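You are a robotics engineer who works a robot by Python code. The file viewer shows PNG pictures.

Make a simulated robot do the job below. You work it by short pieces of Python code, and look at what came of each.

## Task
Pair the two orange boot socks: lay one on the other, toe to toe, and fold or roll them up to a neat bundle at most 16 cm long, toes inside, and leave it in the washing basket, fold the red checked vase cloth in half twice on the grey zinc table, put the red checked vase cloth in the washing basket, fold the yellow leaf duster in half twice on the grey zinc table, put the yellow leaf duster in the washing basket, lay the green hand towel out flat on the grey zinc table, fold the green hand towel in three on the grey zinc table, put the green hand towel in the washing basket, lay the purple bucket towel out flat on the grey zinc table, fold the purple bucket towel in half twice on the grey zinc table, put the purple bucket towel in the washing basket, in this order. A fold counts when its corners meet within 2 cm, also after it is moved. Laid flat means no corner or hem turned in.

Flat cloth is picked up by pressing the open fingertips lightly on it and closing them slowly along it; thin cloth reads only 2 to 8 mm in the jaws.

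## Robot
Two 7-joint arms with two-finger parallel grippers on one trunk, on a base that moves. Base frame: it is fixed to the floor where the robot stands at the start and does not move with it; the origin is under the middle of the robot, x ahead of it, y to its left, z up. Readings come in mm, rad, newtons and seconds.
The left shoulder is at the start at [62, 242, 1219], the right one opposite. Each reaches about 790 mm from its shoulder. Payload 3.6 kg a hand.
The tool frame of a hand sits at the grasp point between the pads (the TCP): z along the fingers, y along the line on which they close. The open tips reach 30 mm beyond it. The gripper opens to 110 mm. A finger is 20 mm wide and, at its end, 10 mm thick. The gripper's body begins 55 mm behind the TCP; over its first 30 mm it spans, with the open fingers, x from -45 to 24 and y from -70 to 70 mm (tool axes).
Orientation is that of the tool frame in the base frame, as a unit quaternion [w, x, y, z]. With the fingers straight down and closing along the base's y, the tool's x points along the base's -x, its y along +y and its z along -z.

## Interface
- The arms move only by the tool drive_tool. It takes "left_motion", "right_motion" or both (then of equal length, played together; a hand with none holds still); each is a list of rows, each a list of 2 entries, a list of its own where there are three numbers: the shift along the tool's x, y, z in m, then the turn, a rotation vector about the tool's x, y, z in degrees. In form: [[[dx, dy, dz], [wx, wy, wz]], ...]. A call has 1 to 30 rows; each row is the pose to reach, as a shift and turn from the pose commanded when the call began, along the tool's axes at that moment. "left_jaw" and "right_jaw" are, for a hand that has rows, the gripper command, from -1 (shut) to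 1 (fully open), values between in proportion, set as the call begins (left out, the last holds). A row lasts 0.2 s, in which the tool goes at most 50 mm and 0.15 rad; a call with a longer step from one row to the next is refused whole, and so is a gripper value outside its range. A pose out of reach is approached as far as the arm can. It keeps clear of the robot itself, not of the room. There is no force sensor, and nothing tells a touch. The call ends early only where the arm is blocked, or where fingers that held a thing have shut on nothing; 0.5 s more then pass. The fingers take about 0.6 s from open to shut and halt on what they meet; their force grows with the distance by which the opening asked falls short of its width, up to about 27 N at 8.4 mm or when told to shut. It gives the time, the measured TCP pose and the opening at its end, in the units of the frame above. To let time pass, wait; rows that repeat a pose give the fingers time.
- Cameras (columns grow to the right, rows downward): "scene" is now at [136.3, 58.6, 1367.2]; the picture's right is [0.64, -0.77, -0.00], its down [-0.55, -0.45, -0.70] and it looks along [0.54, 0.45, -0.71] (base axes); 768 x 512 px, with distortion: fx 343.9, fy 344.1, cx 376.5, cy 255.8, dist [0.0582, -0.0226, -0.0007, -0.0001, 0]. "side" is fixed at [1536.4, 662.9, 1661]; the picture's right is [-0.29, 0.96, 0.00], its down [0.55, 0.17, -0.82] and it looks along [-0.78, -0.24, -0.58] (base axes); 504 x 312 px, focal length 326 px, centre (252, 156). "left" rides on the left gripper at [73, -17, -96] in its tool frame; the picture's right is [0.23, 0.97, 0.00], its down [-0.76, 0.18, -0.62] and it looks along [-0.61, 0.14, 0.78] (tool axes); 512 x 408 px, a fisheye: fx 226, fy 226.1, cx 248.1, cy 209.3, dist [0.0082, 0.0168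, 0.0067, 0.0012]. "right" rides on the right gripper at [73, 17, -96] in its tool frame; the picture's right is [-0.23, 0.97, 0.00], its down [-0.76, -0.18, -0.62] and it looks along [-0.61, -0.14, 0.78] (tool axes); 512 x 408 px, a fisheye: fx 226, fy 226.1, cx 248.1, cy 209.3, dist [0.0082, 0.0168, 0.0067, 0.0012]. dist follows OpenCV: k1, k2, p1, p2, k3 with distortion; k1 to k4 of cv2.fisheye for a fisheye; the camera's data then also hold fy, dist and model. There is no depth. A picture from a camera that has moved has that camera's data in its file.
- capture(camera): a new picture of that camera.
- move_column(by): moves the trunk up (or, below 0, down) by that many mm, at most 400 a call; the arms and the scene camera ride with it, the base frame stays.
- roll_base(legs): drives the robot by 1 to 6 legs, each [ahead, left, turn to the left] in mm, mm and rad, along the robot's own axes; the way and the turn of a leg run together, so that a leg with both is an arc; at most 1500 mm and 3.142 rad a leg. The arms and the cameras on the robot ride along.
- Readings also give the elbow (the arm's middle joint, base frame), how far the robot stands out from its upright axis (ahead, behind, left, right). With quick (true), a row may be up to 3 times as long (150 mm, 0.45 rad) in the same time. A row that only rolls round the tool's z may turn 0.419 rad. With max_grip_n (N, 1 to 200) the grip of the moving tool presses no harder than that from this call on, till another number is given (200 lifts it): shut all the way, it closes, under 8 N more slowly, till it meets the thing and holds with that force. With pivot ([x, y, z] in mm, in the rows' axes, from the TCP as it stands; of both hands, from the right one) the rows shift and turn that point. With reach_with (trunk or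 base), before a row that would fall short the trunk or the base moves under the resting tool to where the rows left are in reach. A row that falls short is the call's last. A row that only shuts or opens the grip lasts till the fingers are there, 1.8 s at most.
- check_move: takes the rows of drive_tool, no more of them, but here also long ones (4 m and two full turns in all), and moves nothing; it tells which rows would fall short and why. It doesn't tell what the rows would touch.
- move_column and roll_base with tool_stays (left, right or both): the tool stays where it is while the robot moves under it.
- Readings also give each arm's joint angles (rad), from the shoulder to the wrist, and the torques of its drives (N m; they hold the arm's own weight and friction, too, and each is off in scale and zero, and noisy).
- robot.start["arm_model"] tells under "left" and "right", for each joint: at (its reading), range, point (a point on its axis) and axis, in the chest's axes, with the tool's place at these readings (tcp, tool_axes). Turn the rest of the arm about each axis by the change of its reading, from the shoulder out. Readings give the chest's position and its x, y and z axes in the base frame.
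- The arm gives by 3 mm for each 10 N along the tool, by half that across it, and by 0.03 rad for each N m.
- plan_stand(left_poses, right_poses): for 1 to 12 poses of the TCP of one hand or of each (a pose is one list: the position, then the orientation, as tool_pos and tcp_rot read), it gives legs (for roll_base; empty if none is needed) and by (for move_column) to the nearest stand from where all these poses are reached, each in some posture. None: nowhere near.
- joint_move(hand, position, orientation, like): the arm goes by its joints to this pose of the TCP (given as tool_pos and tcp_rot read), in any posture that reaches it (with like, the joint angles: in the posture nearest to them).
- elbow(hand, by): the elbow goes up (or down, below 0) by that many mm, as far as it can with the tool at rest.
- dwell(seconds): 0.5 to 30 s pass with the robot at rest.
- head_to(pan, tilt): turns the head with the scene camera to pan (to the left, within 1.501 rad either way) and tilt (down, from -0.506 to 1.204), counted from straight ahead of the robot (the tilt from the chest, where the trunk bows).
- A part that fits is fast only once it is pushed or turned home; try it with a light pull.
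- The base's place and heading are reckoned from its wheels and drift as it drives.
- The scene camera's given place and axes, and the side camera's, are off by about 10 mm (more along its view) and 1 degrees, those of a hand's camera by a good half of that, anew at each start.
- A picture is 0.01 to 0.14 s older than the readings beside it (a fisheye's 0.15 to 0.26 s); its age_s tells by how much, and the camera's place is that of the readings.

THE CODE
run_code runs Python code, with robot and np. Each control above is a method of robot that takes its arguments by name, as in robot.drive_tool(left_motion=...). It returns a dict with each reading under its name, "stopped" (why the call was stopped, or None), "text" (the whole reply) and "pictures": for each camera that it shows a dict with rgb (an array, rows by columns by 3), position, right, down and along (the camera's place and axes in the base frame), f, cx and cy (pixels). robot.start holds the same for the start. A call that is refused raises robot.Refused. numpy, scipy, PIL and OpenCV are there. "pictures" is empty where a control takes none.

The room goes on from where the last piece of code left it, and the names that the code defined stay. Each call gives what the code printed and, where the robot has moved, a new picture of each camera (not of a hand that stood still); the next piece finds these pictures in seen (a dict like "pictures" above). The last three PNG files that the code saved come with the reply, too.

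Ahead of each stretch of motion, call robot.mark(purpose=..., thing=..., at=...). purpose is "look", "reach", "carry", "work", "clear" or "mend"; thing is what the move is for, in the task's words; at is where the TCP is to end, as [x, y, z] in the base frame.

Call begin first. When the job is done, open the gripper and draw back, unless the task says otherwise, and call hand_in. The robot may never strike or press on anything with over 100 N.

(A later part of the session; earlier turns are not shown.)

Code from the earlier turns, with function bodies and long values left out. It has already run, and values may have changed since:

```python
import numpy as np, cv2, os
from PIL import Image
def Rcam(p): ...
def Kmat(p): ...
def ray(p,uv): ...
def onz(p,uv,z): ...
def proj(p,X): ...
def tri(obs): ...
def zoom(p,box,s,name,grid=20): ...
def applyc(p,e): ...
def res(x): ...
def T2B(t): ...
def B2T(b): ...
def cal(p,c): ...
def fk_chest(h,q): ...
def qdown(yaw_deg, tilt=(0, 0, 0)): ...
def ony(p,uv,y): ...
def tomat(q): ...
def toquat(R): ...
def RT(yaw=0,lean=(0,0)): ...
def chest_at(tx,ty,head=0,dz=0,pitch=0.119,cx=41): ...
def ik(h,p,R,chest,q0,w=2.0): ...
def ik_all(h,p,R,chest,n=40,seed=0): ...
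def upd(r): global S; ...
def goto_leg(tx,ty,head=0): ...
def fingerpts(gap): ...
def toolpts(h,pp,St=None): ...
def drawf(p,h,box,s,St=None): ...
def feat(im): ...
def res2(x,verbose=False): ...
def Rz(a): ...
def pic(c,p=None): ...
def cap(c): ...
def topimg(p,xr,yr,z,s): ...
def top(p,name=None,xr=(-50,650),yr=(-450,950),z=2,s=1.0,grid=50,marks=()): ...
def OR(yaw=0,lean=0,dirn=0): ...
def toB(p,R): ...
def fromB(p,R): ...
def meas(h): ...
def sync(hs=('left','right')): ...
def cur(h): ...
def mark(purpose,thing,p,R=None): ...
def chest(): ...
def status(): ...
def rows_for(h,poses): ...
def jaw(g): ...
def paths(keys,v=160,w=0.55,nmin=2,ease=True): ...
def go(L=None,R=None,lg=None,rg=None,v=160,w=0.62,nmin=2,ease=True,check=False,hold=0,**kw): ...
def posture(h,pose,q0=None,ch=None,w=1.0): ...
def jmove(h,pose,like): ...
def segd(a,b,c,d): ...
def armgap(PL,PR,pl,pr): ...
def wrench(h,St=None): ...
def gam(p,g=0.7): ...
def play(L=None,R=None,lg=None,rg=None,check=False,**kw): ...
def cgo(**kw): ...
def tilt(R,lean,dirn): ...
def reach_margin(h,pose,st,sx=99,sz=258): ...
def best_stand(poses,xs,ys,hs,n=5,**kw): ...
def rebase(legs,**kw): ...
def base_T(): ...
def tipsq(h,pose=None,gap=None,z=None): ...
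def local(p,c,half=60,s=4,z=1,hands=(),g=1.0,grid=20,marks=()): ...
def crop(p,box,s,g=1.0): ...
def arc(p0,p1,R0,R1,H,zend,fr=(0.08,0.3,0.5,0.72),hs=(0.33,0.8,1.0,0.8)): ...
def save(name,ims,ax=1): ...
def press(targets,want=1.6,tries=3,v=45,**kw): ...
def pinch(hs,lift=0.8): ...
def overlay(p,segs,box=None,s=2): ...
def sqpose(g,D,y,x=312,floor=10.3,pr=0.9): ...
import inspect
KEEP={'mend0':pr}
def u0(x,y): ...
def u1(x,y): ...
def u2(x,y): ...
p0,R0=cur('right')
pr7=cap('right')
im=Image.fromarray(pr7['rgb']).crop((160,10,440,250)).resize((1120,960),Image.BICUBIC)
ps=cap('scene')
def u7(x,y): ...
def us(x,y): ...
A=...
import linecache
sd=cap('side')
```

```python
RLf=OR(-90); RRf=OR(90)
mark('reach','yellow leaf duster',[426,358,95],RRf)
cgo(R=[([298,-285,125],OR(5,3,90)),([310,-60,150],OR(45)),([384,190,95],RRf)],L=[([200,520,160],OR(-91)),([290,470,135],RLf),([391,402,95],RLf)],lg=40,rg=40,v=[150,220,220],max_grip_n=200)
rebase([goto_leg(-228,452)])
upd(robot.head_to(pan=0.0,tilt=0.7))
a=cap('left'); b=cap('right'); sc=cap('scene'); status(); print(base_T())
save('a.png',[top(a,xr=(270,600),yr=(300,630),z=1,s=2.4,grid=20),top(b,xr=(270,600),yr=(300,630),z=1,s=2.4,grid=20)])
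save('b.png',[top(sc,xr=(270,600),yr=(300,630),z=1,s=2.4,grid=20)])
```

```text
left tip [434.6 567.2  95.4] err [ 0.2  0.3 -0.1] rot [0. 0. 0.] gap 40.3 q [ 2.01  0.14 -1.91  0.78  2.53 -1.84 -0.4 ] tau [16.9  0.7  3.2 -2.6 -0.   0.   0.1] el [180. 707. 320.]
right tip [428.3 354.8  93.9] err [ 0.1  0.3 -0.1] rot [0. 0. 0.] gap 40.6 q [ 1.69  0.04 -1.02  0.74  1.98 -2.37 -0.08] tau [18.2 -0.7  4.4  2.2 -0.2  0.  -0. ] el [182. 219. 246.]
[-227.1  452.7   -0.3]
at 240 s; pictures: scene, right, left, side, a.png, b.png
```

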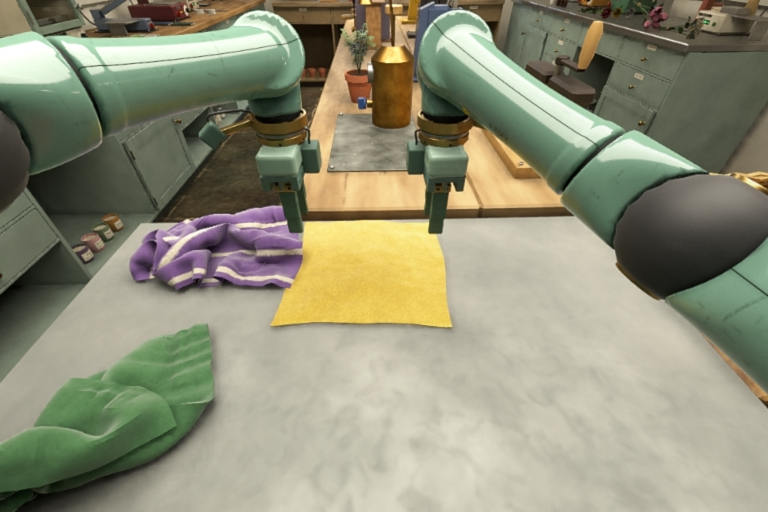

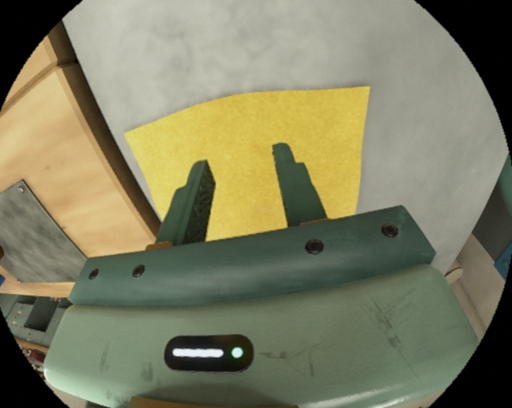

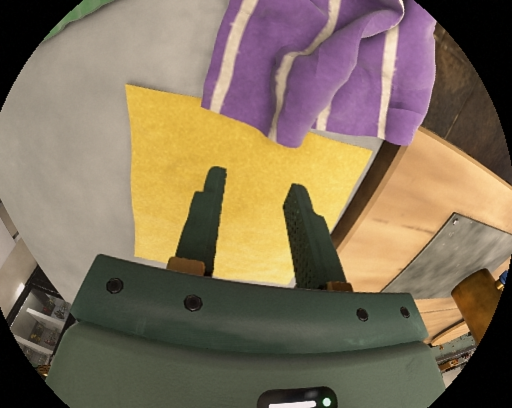

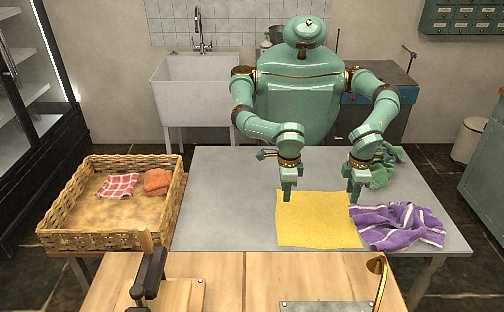

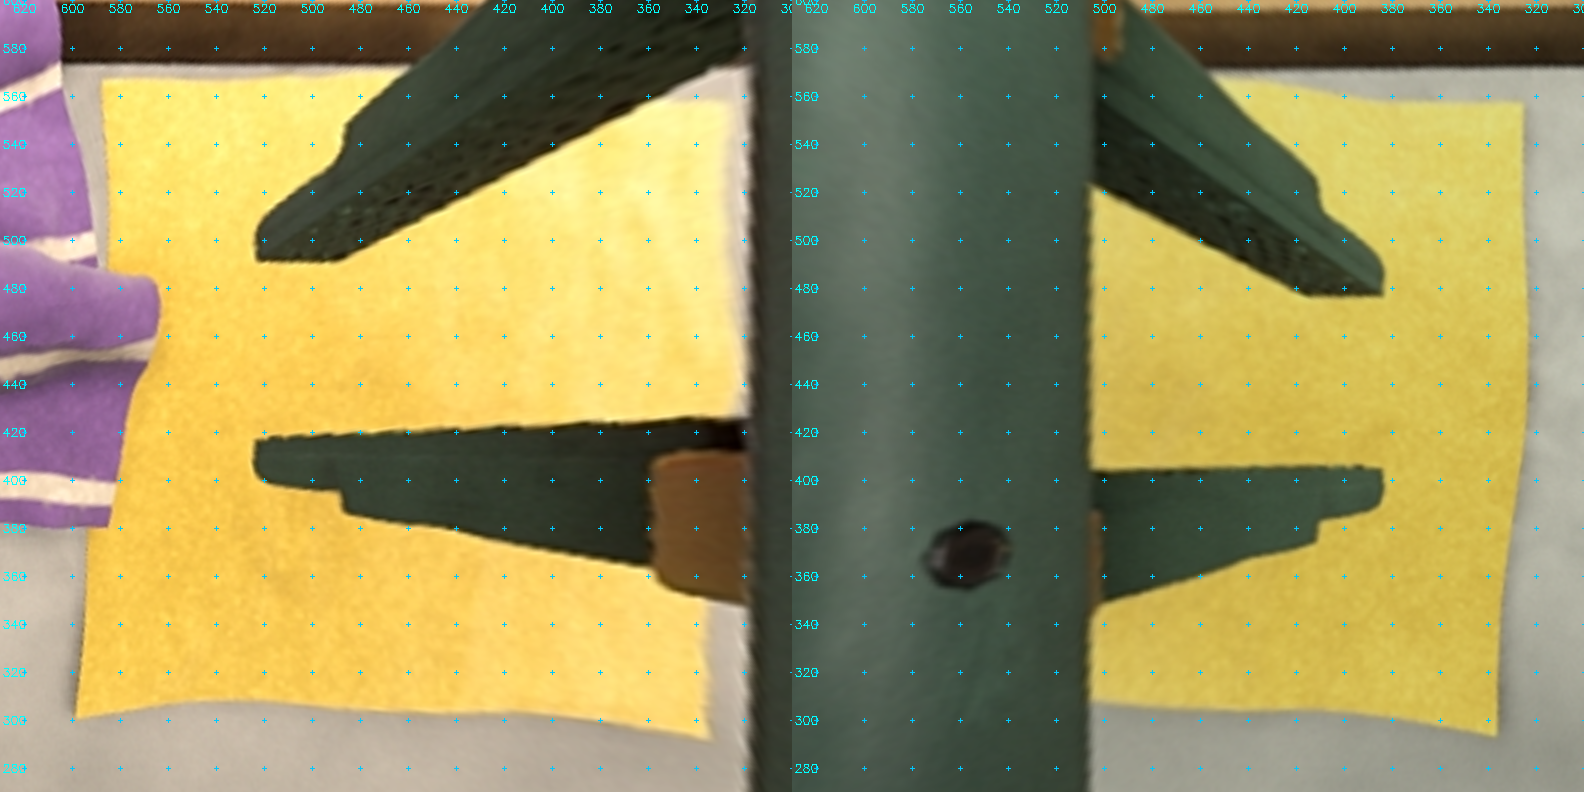

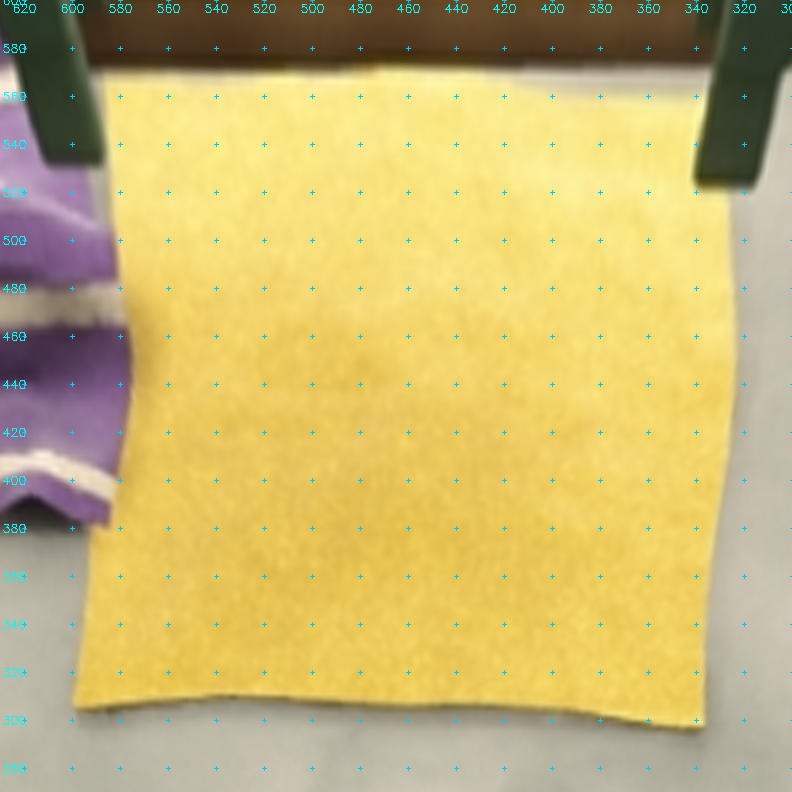

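```python
YL=OR(-91.9); YR=OR(88.1)
mark('reach','yellow leaf duster',[427,360,0],YR)
cgo(L=[([433.3,554,16],YL)],R=[([427,360,16],YR)],v=130)
press({'left':([433.3,554],-0.2,YL),'right':([427,360],-0.7,YR)},want=2.2)
a0=cap('left'); b0=cap('right')
pinch(['left','right'])
a=cap('left'); b=cap('right'); sc=cap('scene'); status()
save('a.png',[top(a0,xr=(270,600),yr=(400,630),z=1,s=2.4,grid=20),top(b0,xr=(270,600),yr=(300,530),z=1,s=2.4,grid=20)])
save('b.png',[top(a,xr=(270,600),yr=(400,630),z=1,s=2.4,grid=20),top(b,xr=(270,600),yr=(300,530),z=1,s=2.4,grid=20)])
```

```text
z {'left': -0.2, 'right': -0.7} give {'left': 4.0, 'right': 3.1}
z {'left': 1.6, 'right': -0.7} give {'left': 2.3, 'right': 3.0}
gaps {'left': 2.3, 'right': 2.3} {'left': 2.1, 'right': 2.1}
left tip [433.  553.4   4.1] err [-0.3 -0.6  1.7] rot [-0.1  0.2 -0.2] gap 2.1 q [ 1.86  0.11 -1.94  0.76  2.39 -1.65 -0.49] tau [15.4  0.5  2.9 -2.2 -0.   0.1  0.1] el [186. 696. 271.]
right tip [426.9 360.6   2.3] err [-0.1  0.6  2.2] rot [0.1 0.3 0.4] gap 2.1 q [ 1.53  0.04 -1.03  0.74  1.75 -2.14 -0.22] tau [15.1 -1.1  3.4  1.9 -0.3  0.1 -0. ] el [176. 221. 195.]
at 247 s; pictures: scene, right, left, side, a.png, b.png
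```

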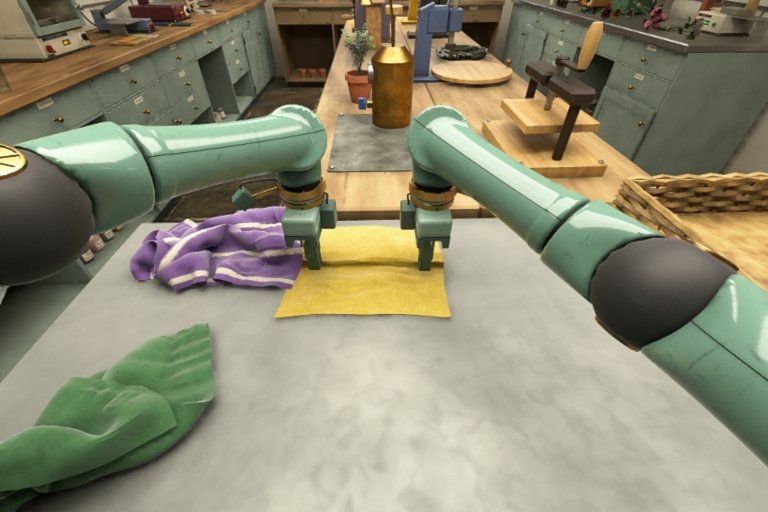

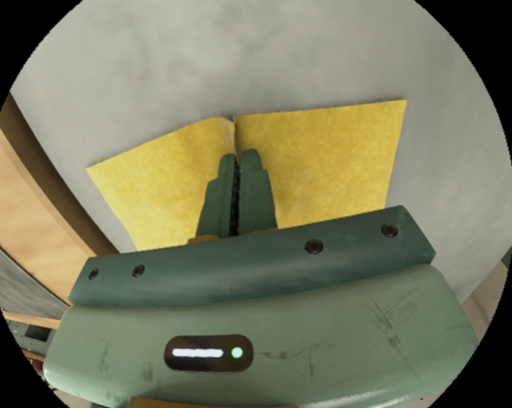

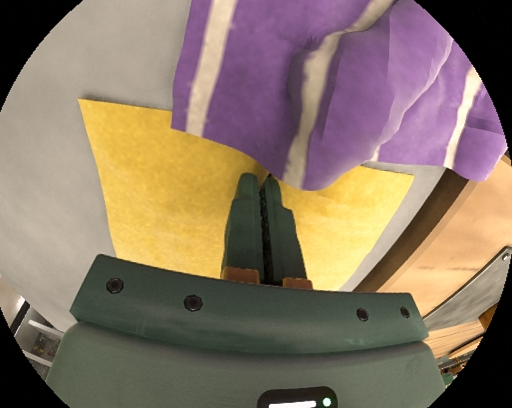

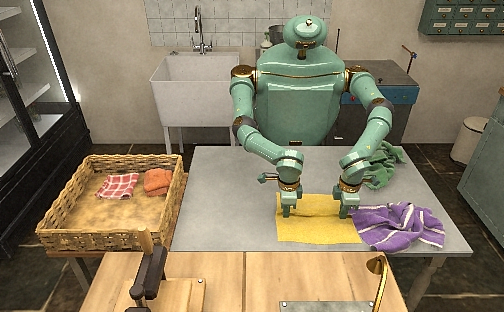

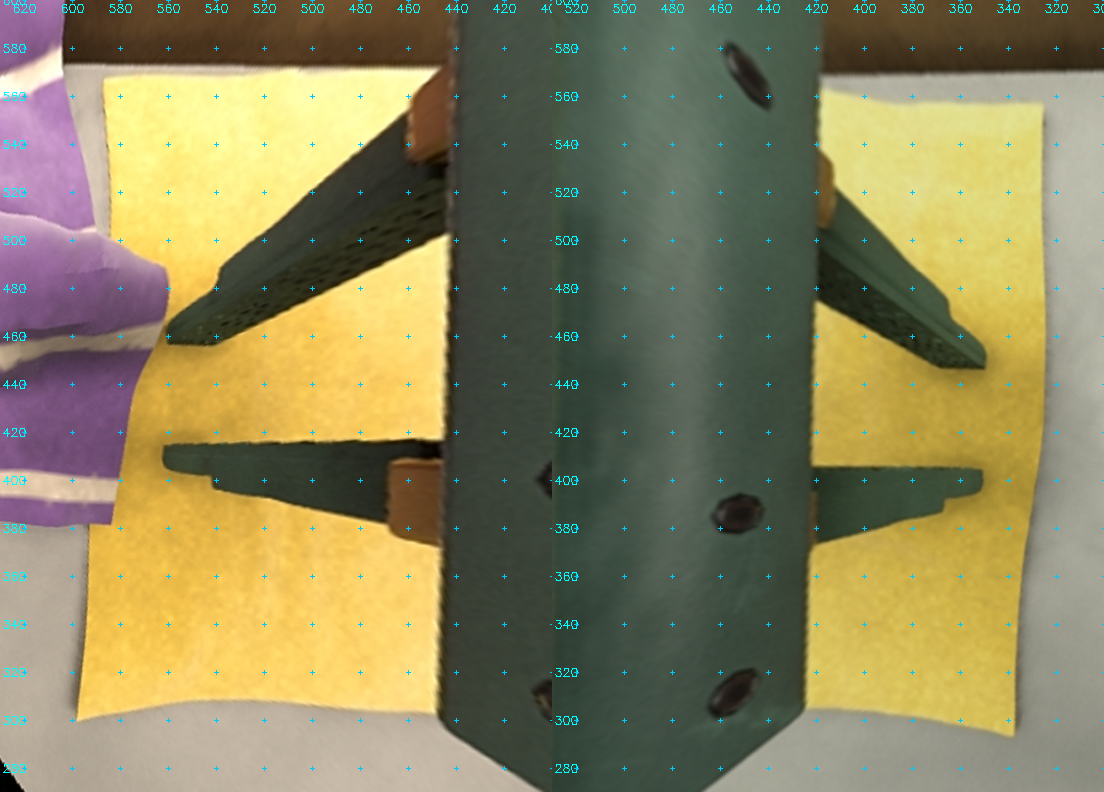

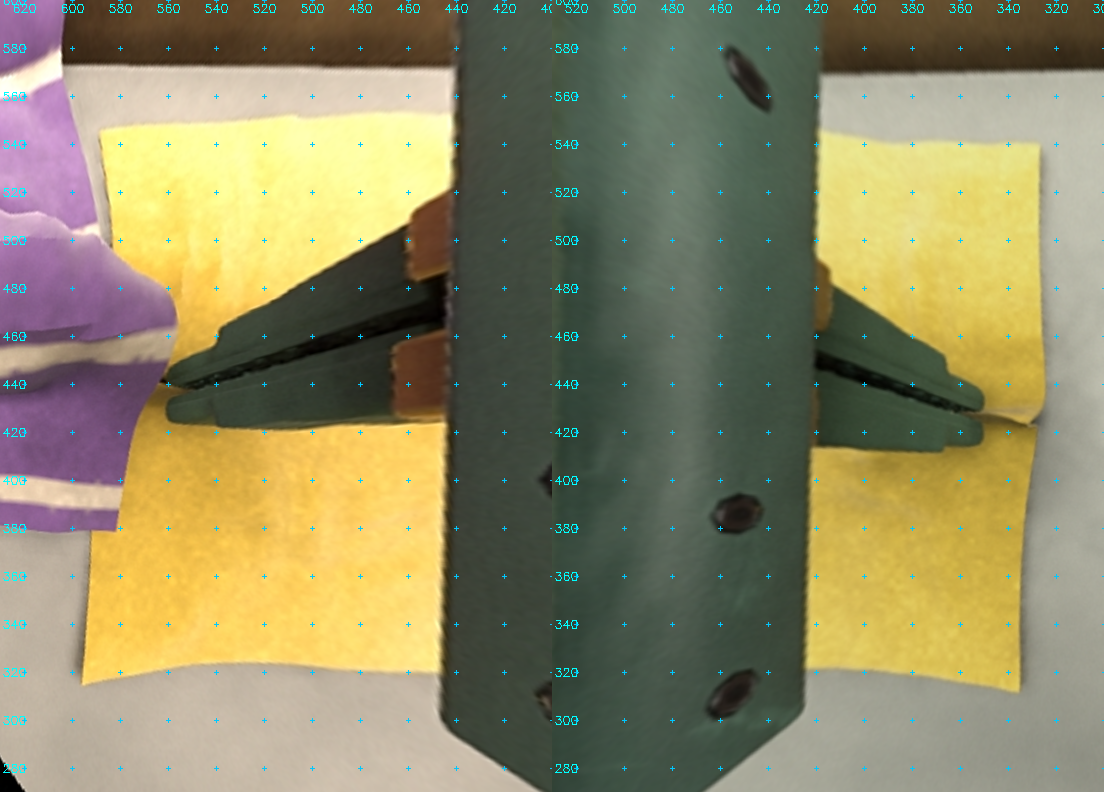

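```python
pl=cur('left')[0].copy(); pr=cur('right')[0].copy(); pl[2]=2.0; pr[2]=0.6
mark('work','yellow leaf duster',[225,265,5],YR)
D=[(0,-15,25),(0,-45,90),(-18,-70,132),(-50,-85,130)]
cgo(L=[(pl+np.array(d),YL) for d in D],R=[(pr+np.array(d),YR) for d in D],v=[70,130,130,120])
a=cap('left'); b=cap('right'); sc=cap('scene'); status()
save('a.png',[crop(sc,(270,150,530,350),4)])
```

```text
left tip [383.2 468.7 132. ] err [-0.1 -0.3  0. ] rot [-0.3  0.2 -0.2] gap 2.1 q [ 2.01  0.04 -1.68  0.91  2.48 -2.   -0.07] tau [15.6  1.7  3.3 -2.1 -0.2 -0.4  0. ] el [178. 672. 327.]
right tip [377.4 274.6 130.6] err [ 0.4 -0.4  0. ] rot [0.5 0.1 0.2] gap 2.1 q [ 1.74  0.43 -1.17  1.25  2.37 -2.47  0.2 ] tau [17.7  0.2  6.3  0.3 -0.3 -0.3  0. ] el [163. 101. 258.]
at 250 s; pictures: scene, right, left, side, a.png
```

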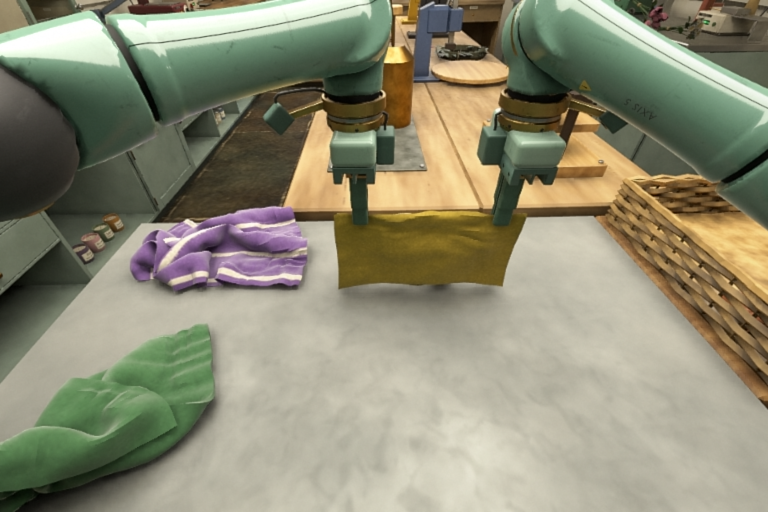

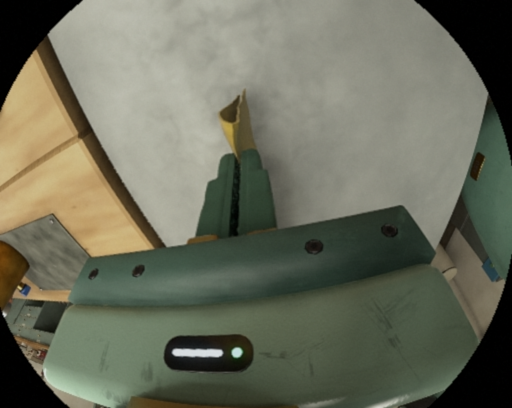

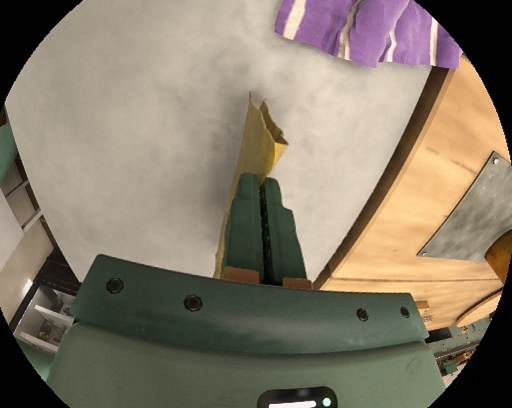

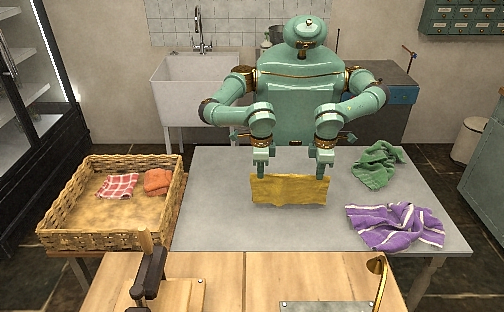

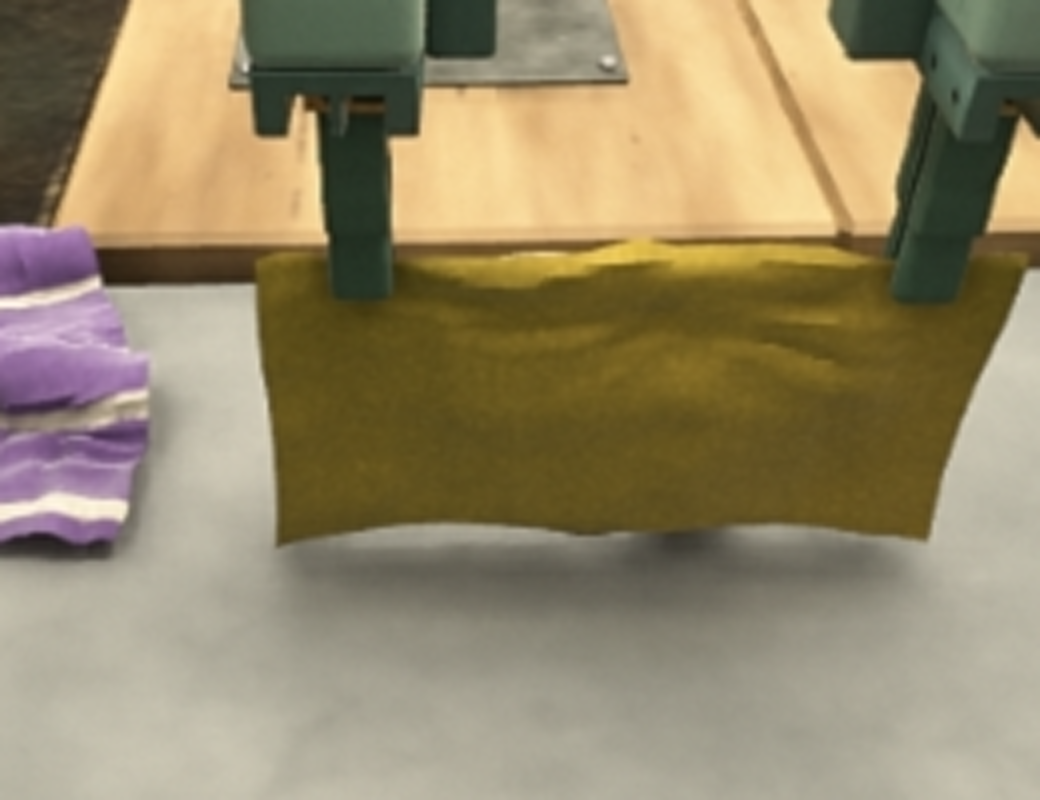

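```python
pl=cur('left')[0].copy(); pr=cur('right')[0].copy()
X=[(-32,112,4),(-75,78,9),(-120,42,12),(-152,18,12),(-168,7,12)]
L=[(np.array([pl[0]+dx,pl[1],z+1.2]),tilt(YL,l,-1.9)) for dx,z,l in X]; R=[(np.array([pr[0]+dx,pr[1],z]),tilt(YR,l,-1.9)) for dx,z,l in X]
cgo(L=L,R=R,v=[100,110,110,90,60])
a0=cap('left'); b0=cap('right')
play(L=[(L[-1][0]+[0,0,2],L[-1][1])],R=[(R[-1][0]+[0,0,2],R[-1][1])],lg=30,rg=30,max_grip_n=200)
mark('clear','yellow leaf duster',[240,300,70],YR)
cgo(L=[(L[-1][0]+[-4,0,30],L[-1][1]),(L[-1][0]+[10,20,75],YL)],R=[(R[-1][0]+[-4,0,30],R[-1][1]),(R[-1][0]+[25,15,70],OR(75))],v=[80,130])
a=cap('left'); b=cap('right'); sc=cap('scene'); status()
save('a.png',[top(a,xr=(160,380),yr=(340,530),z=3,s=3.5,grid=20),top(b,xr=(160,380),yr=(220,410),z=3,s=3.5,grid=20)])
save('b.png',[top(sc,xr=(160,380),yr=(220,530),z=3,s=3.5,grid=20)])
```

```text
left tip [224.8 488.7  83.6] err [-0.5 -0.3  0.4] rot [-0.2  0.4 -0.2] gap 30.2 q [ 2.07  0.35 -1.75  1.84  2.34 -1.71  0.37] tau [13.1  0.4  4.7 -1.5 -0.1  0.1  0.1] el [166. 771. 339.]
right tip [233.7 289.9  77.3] err [-0.3 -0.1  0.3] rot [0.1 0.2 0.2] gap 30.2 q [ 1.66  0.7  -1.29  1.99  2.37 -2.24  0.77] tau [12.4  0.6  7.6 -0.  -0.2  0.  -0. ] el [124.  29. 236.]
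at 257 s; pictures: scene, right, left, side, a.png, b.png
```

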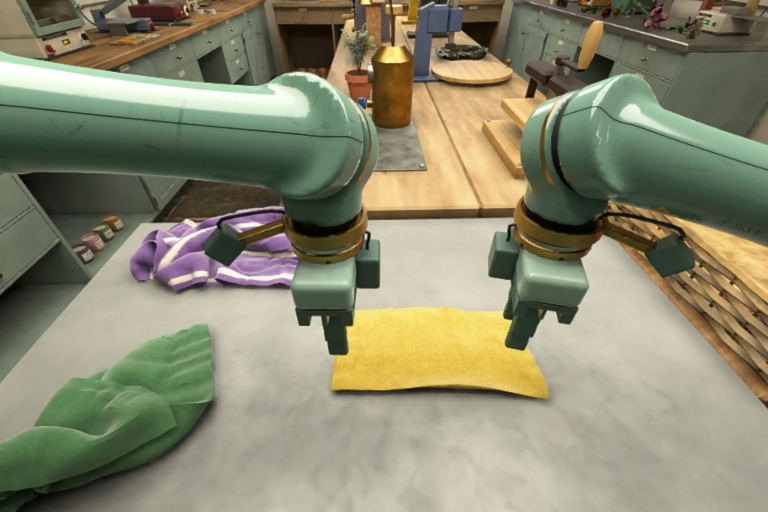

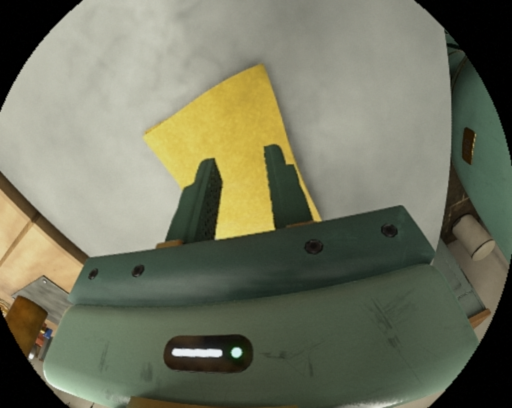

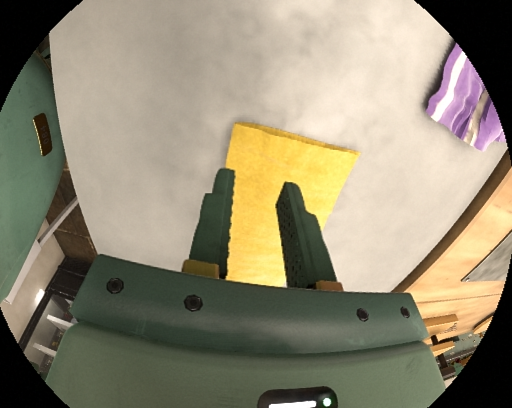

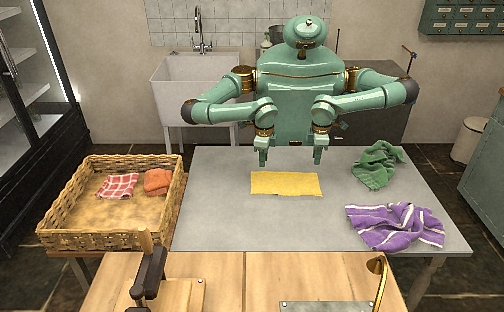

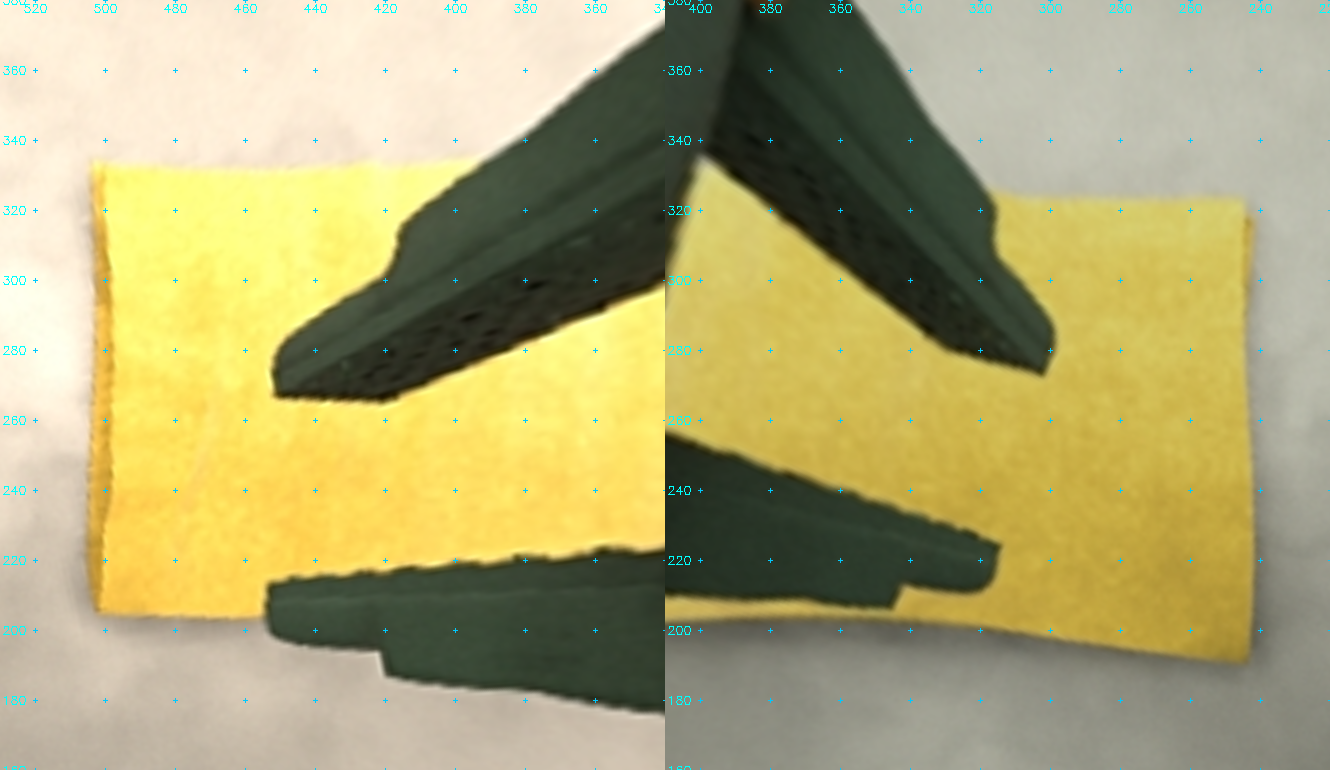

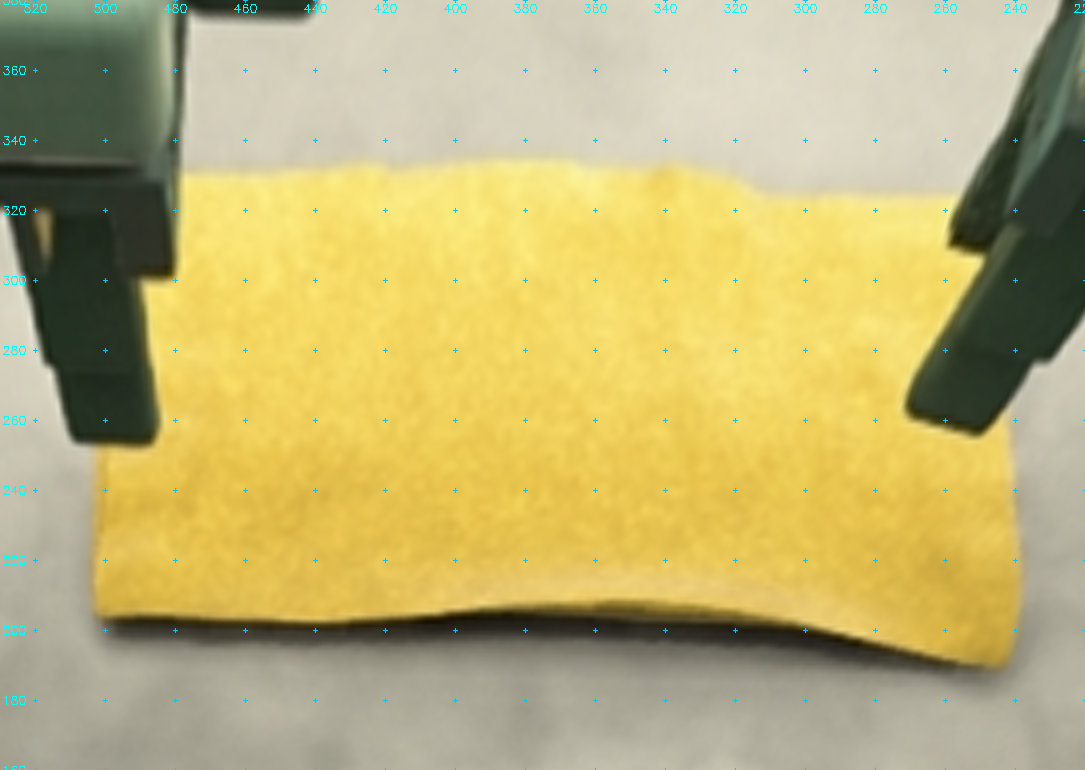

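```python
Y2=OR(-2.7)
mark('reach','yellow leaf duster',[262,372.5,2],Y2)
cgo(L=[([220,540,105],OR(-92)),([215,600,130],OR(-92)),([215,610,130],OR(-92))],R=[([245,330,75],OR(40)),([260,368,50],OR(2)),([262,372.5,20],Y2)],rg=58,v=[200,200,110],w=0.7)
press({'right':([262,372.5],0.6,Y2)},want=2.8)
b0=cap('right')
pinch(['right'])
b=cap('right'); a=cap('left'); sc=cap('scene'); status()
save('a.png',[top(b0,xr=(160,380),yr=(220,530),z=3,s=2.5,grid=20),top(b,xr=(160,380),yr=(220,530),z=3,s=2.5,grid=20)])
save('b.png',[crop(sc,(310,270,580,430),4)])
```

```text
z {'right': 0.6} give {'right': 2.6}
gaps {'right': 9.6} {'right': 3.1}
left tip [214.9 610.5 131. ] err [-0.1  0.5  1. ] rot [ 0.2  0.3 -0.1] gap 30.2 q [ 2.2   0.73 -1.75  2.04  2.48 -1.85  0.26] tau [11.7 -0.7  4.4 -2.  -0.   0.   0.1] el [106. 878. 356.]
right tip [262.2 372.2   3.4] err [ 0.2 -0.3  2. ] rot [ 0.2 -0.3 -0.1] gap 3.1 q [ 1.7   0.44 -1.59  1.77  2.08 -1.86  1.96] tau [13.7 -0.1  6.3  0.4 -0.1  0.2  0. ] el [161. 100. 236.]
at 265 s; pictures: scene, right, left, side, a.png, b.png
```

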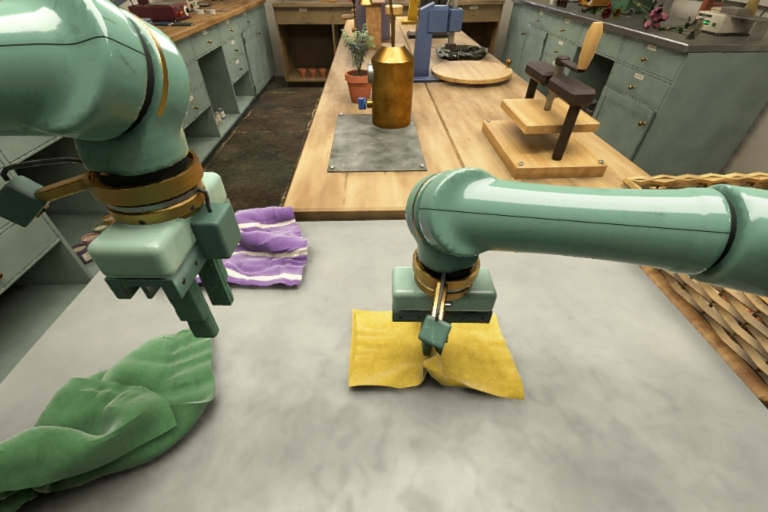

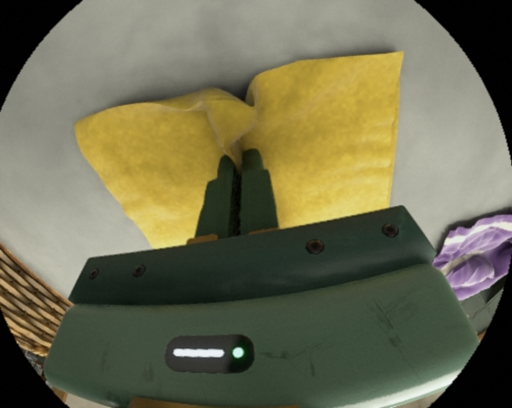

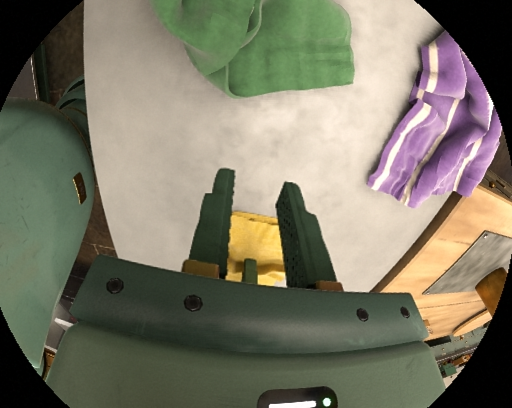

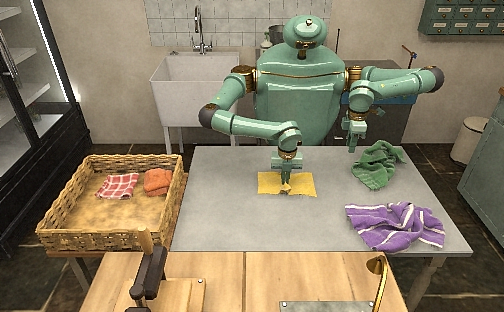

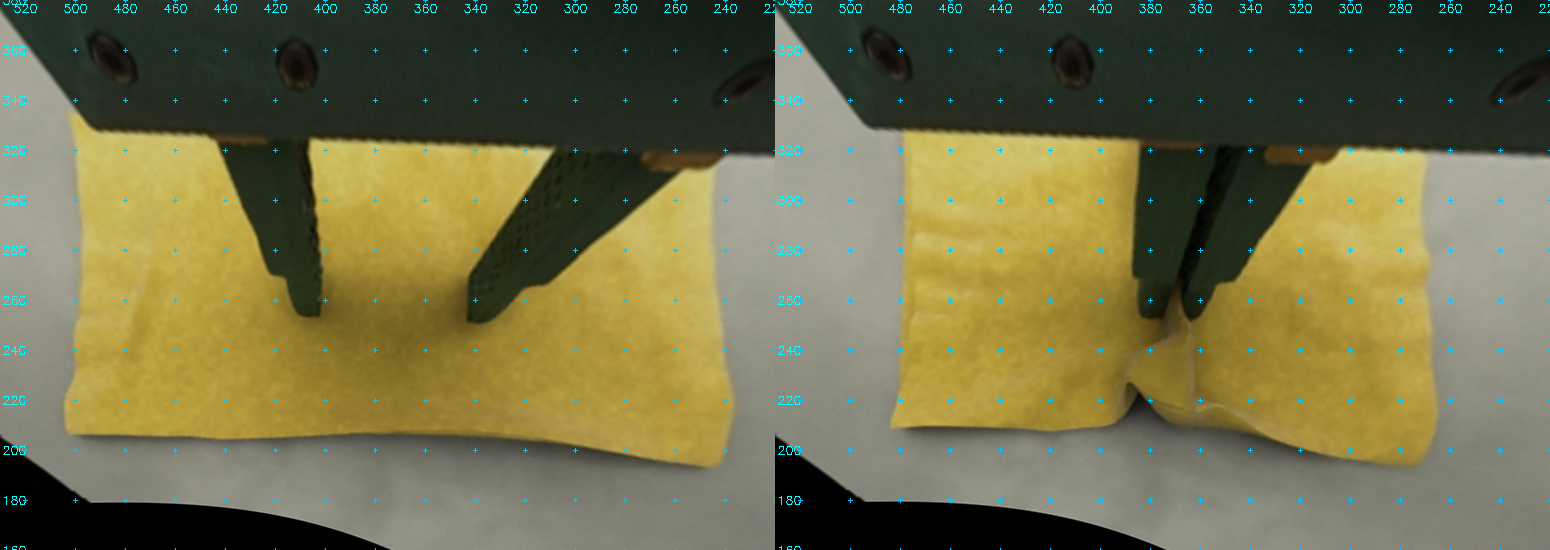

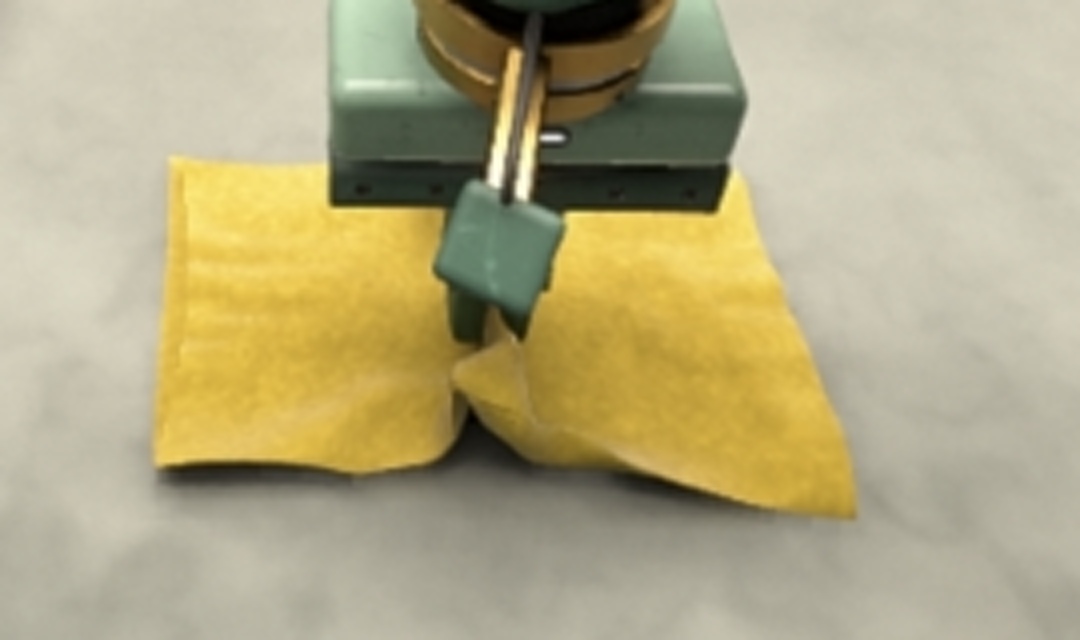

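```python
pr=cur('right')[0].copy()
mark('work','yellow leaf duster',[250,215,8],Y2)
cgo(R=[(np.array([262,372,28]),Y2),(np.array([260,371,90]),Y2),(np.array([256,362,126]),Y2),(np.array([254,345,126]),Y2)],v=[60,110,110,90])
a=cap('left'); b=cap('right'); sc=cap('scene'); sd=cap('side'); status()
save('a.png',[crop(sc,(370,200,580,430),4)])
save('b.png',[crop(sd,(245,135,325,205),10)])
```

```text
left tip [215.2 610.4 130.9] err [0.2 0.4 0.9] rot [ 0.2  0.3 -0.1] gap 30.2 q [ 2.2   0.73 -1.75  2.04  2.48 -1.85  0.26] tau [11.5 -0.7  4.3 -2.1 -0.1  0.   0.1] el [106. 878. 356.]
right tip [254.3 344.4 126. ] err [ 0.3 -0.6  0. ] rot [-0.  -0.1 -0.1] gap 3.1 q [ 2.    0.52 -1.55  1.81  2.45 -2.02  2.01] tau [14.3 -0.8  7.2 -1.7 -0.1 -0.1 -0. ] el [146.  77. 319.]
at 268 s; pictures: scene, right, side, a.png, b.png
```

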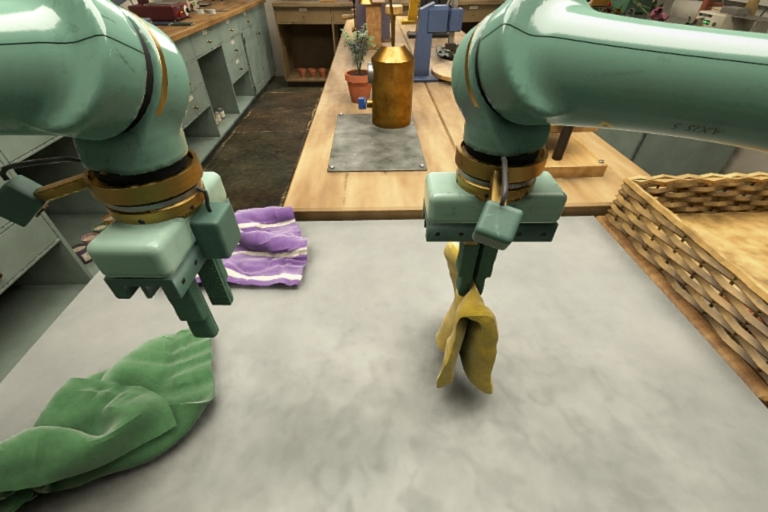

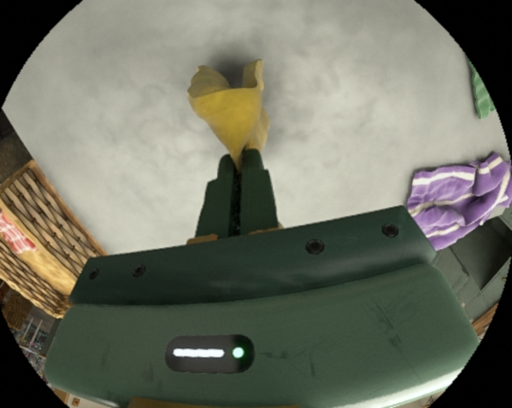

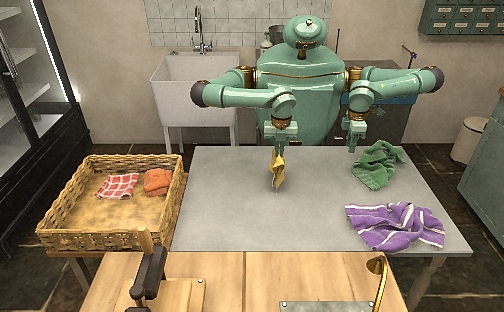

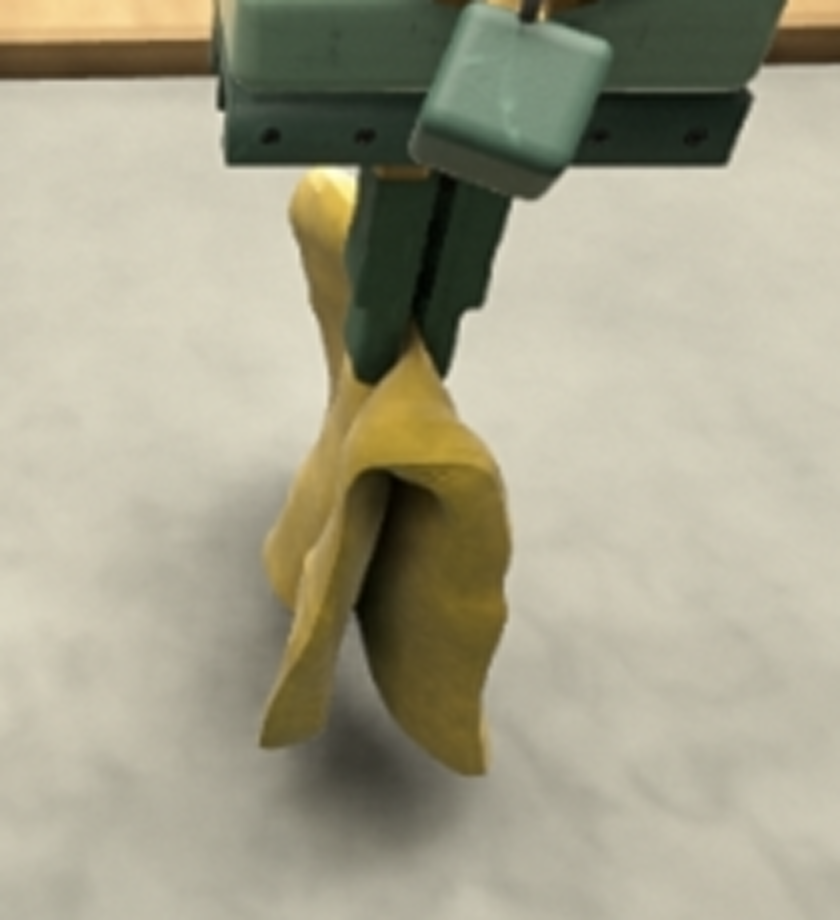

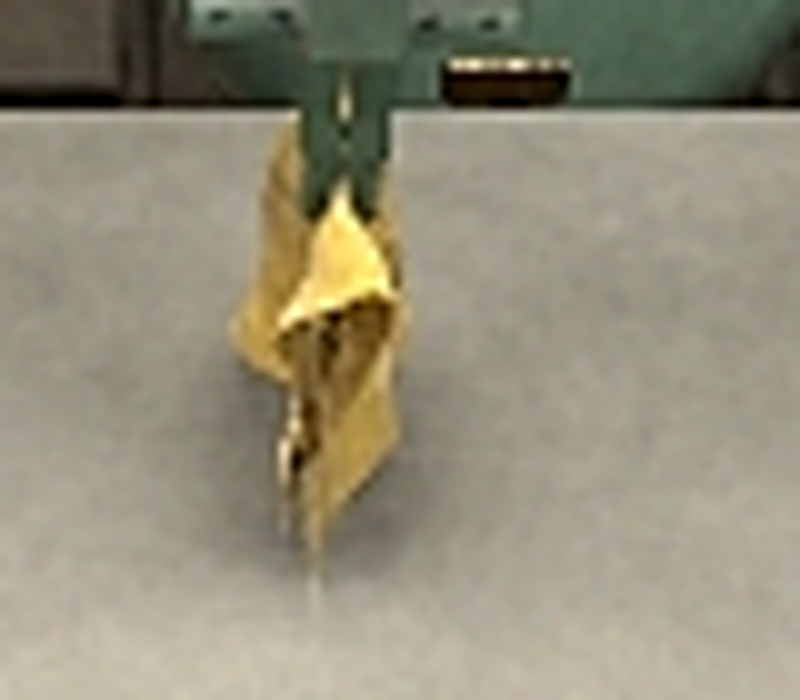

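```python
X=[(308,110,5),(255,78,10),(205,42,14),(175,18,14),(162,8,14)]
R=[(np.array([253-(345-y)*0.047,y,z]),tilt(Y2,l,87.3)) for y,z,l in X]
cgo(R=R,v=[100,110,110,90,60])
b0=cap('right')
play(R=[(R[-1][0]+[0,0,3],R[-1][1])],rg=34,max_grip_n=200)
mark('clear','yellow leaf duster',[250,165,70],Y2)
cgo(R=[(R[-1][0]+[0,-5,34],R[-1][1]),(np.array([255,165,72]),Y2)],v=[80,120])
b=cap('right'); sc=cap('scene'); sd=cap('side'); status()
save('a.png',[top(b,xr=(160,360),yr=(110,310),z=4,s=4,grid=20),top(sc,xr=(160,360),yr=(110,310),z=4,s=4,grid=20)])
save('b.png',[crop(b,(200,20,420,240),4),crop(sc,(500,260,720,420),4)])
save('c.png',[crop(sd,(205,155,285,215),10)])
```

```text
left tip [215.2 610.2 130.9] err [0.2 0.2 0.9] rot [ 0.2  0.3 -0.1] gap 30.2 q [ 2.2   0.73 -1.75  2.04  2.48 -1.85  0.26] tau [11.5 -0.   4.5 -2.4 -0.   0.1  0. ] el [106. 878. 356.]
right tip [255.2 164.2  71.7] err [ 0.2 -0.8 -0.3] rot [ 0.1 -0.1 -0.3] gap 34.3 q [ 1.78  1.02 -1.46  1.93  2.3  -2.06  1.65] tau [12.1  0.1  7.8 -0.5 -0.1  0.  -0. ] el [ 54. -44. 262.]
at 274 s; pictures: scene, right, side, a.png, b.png, c.png
```

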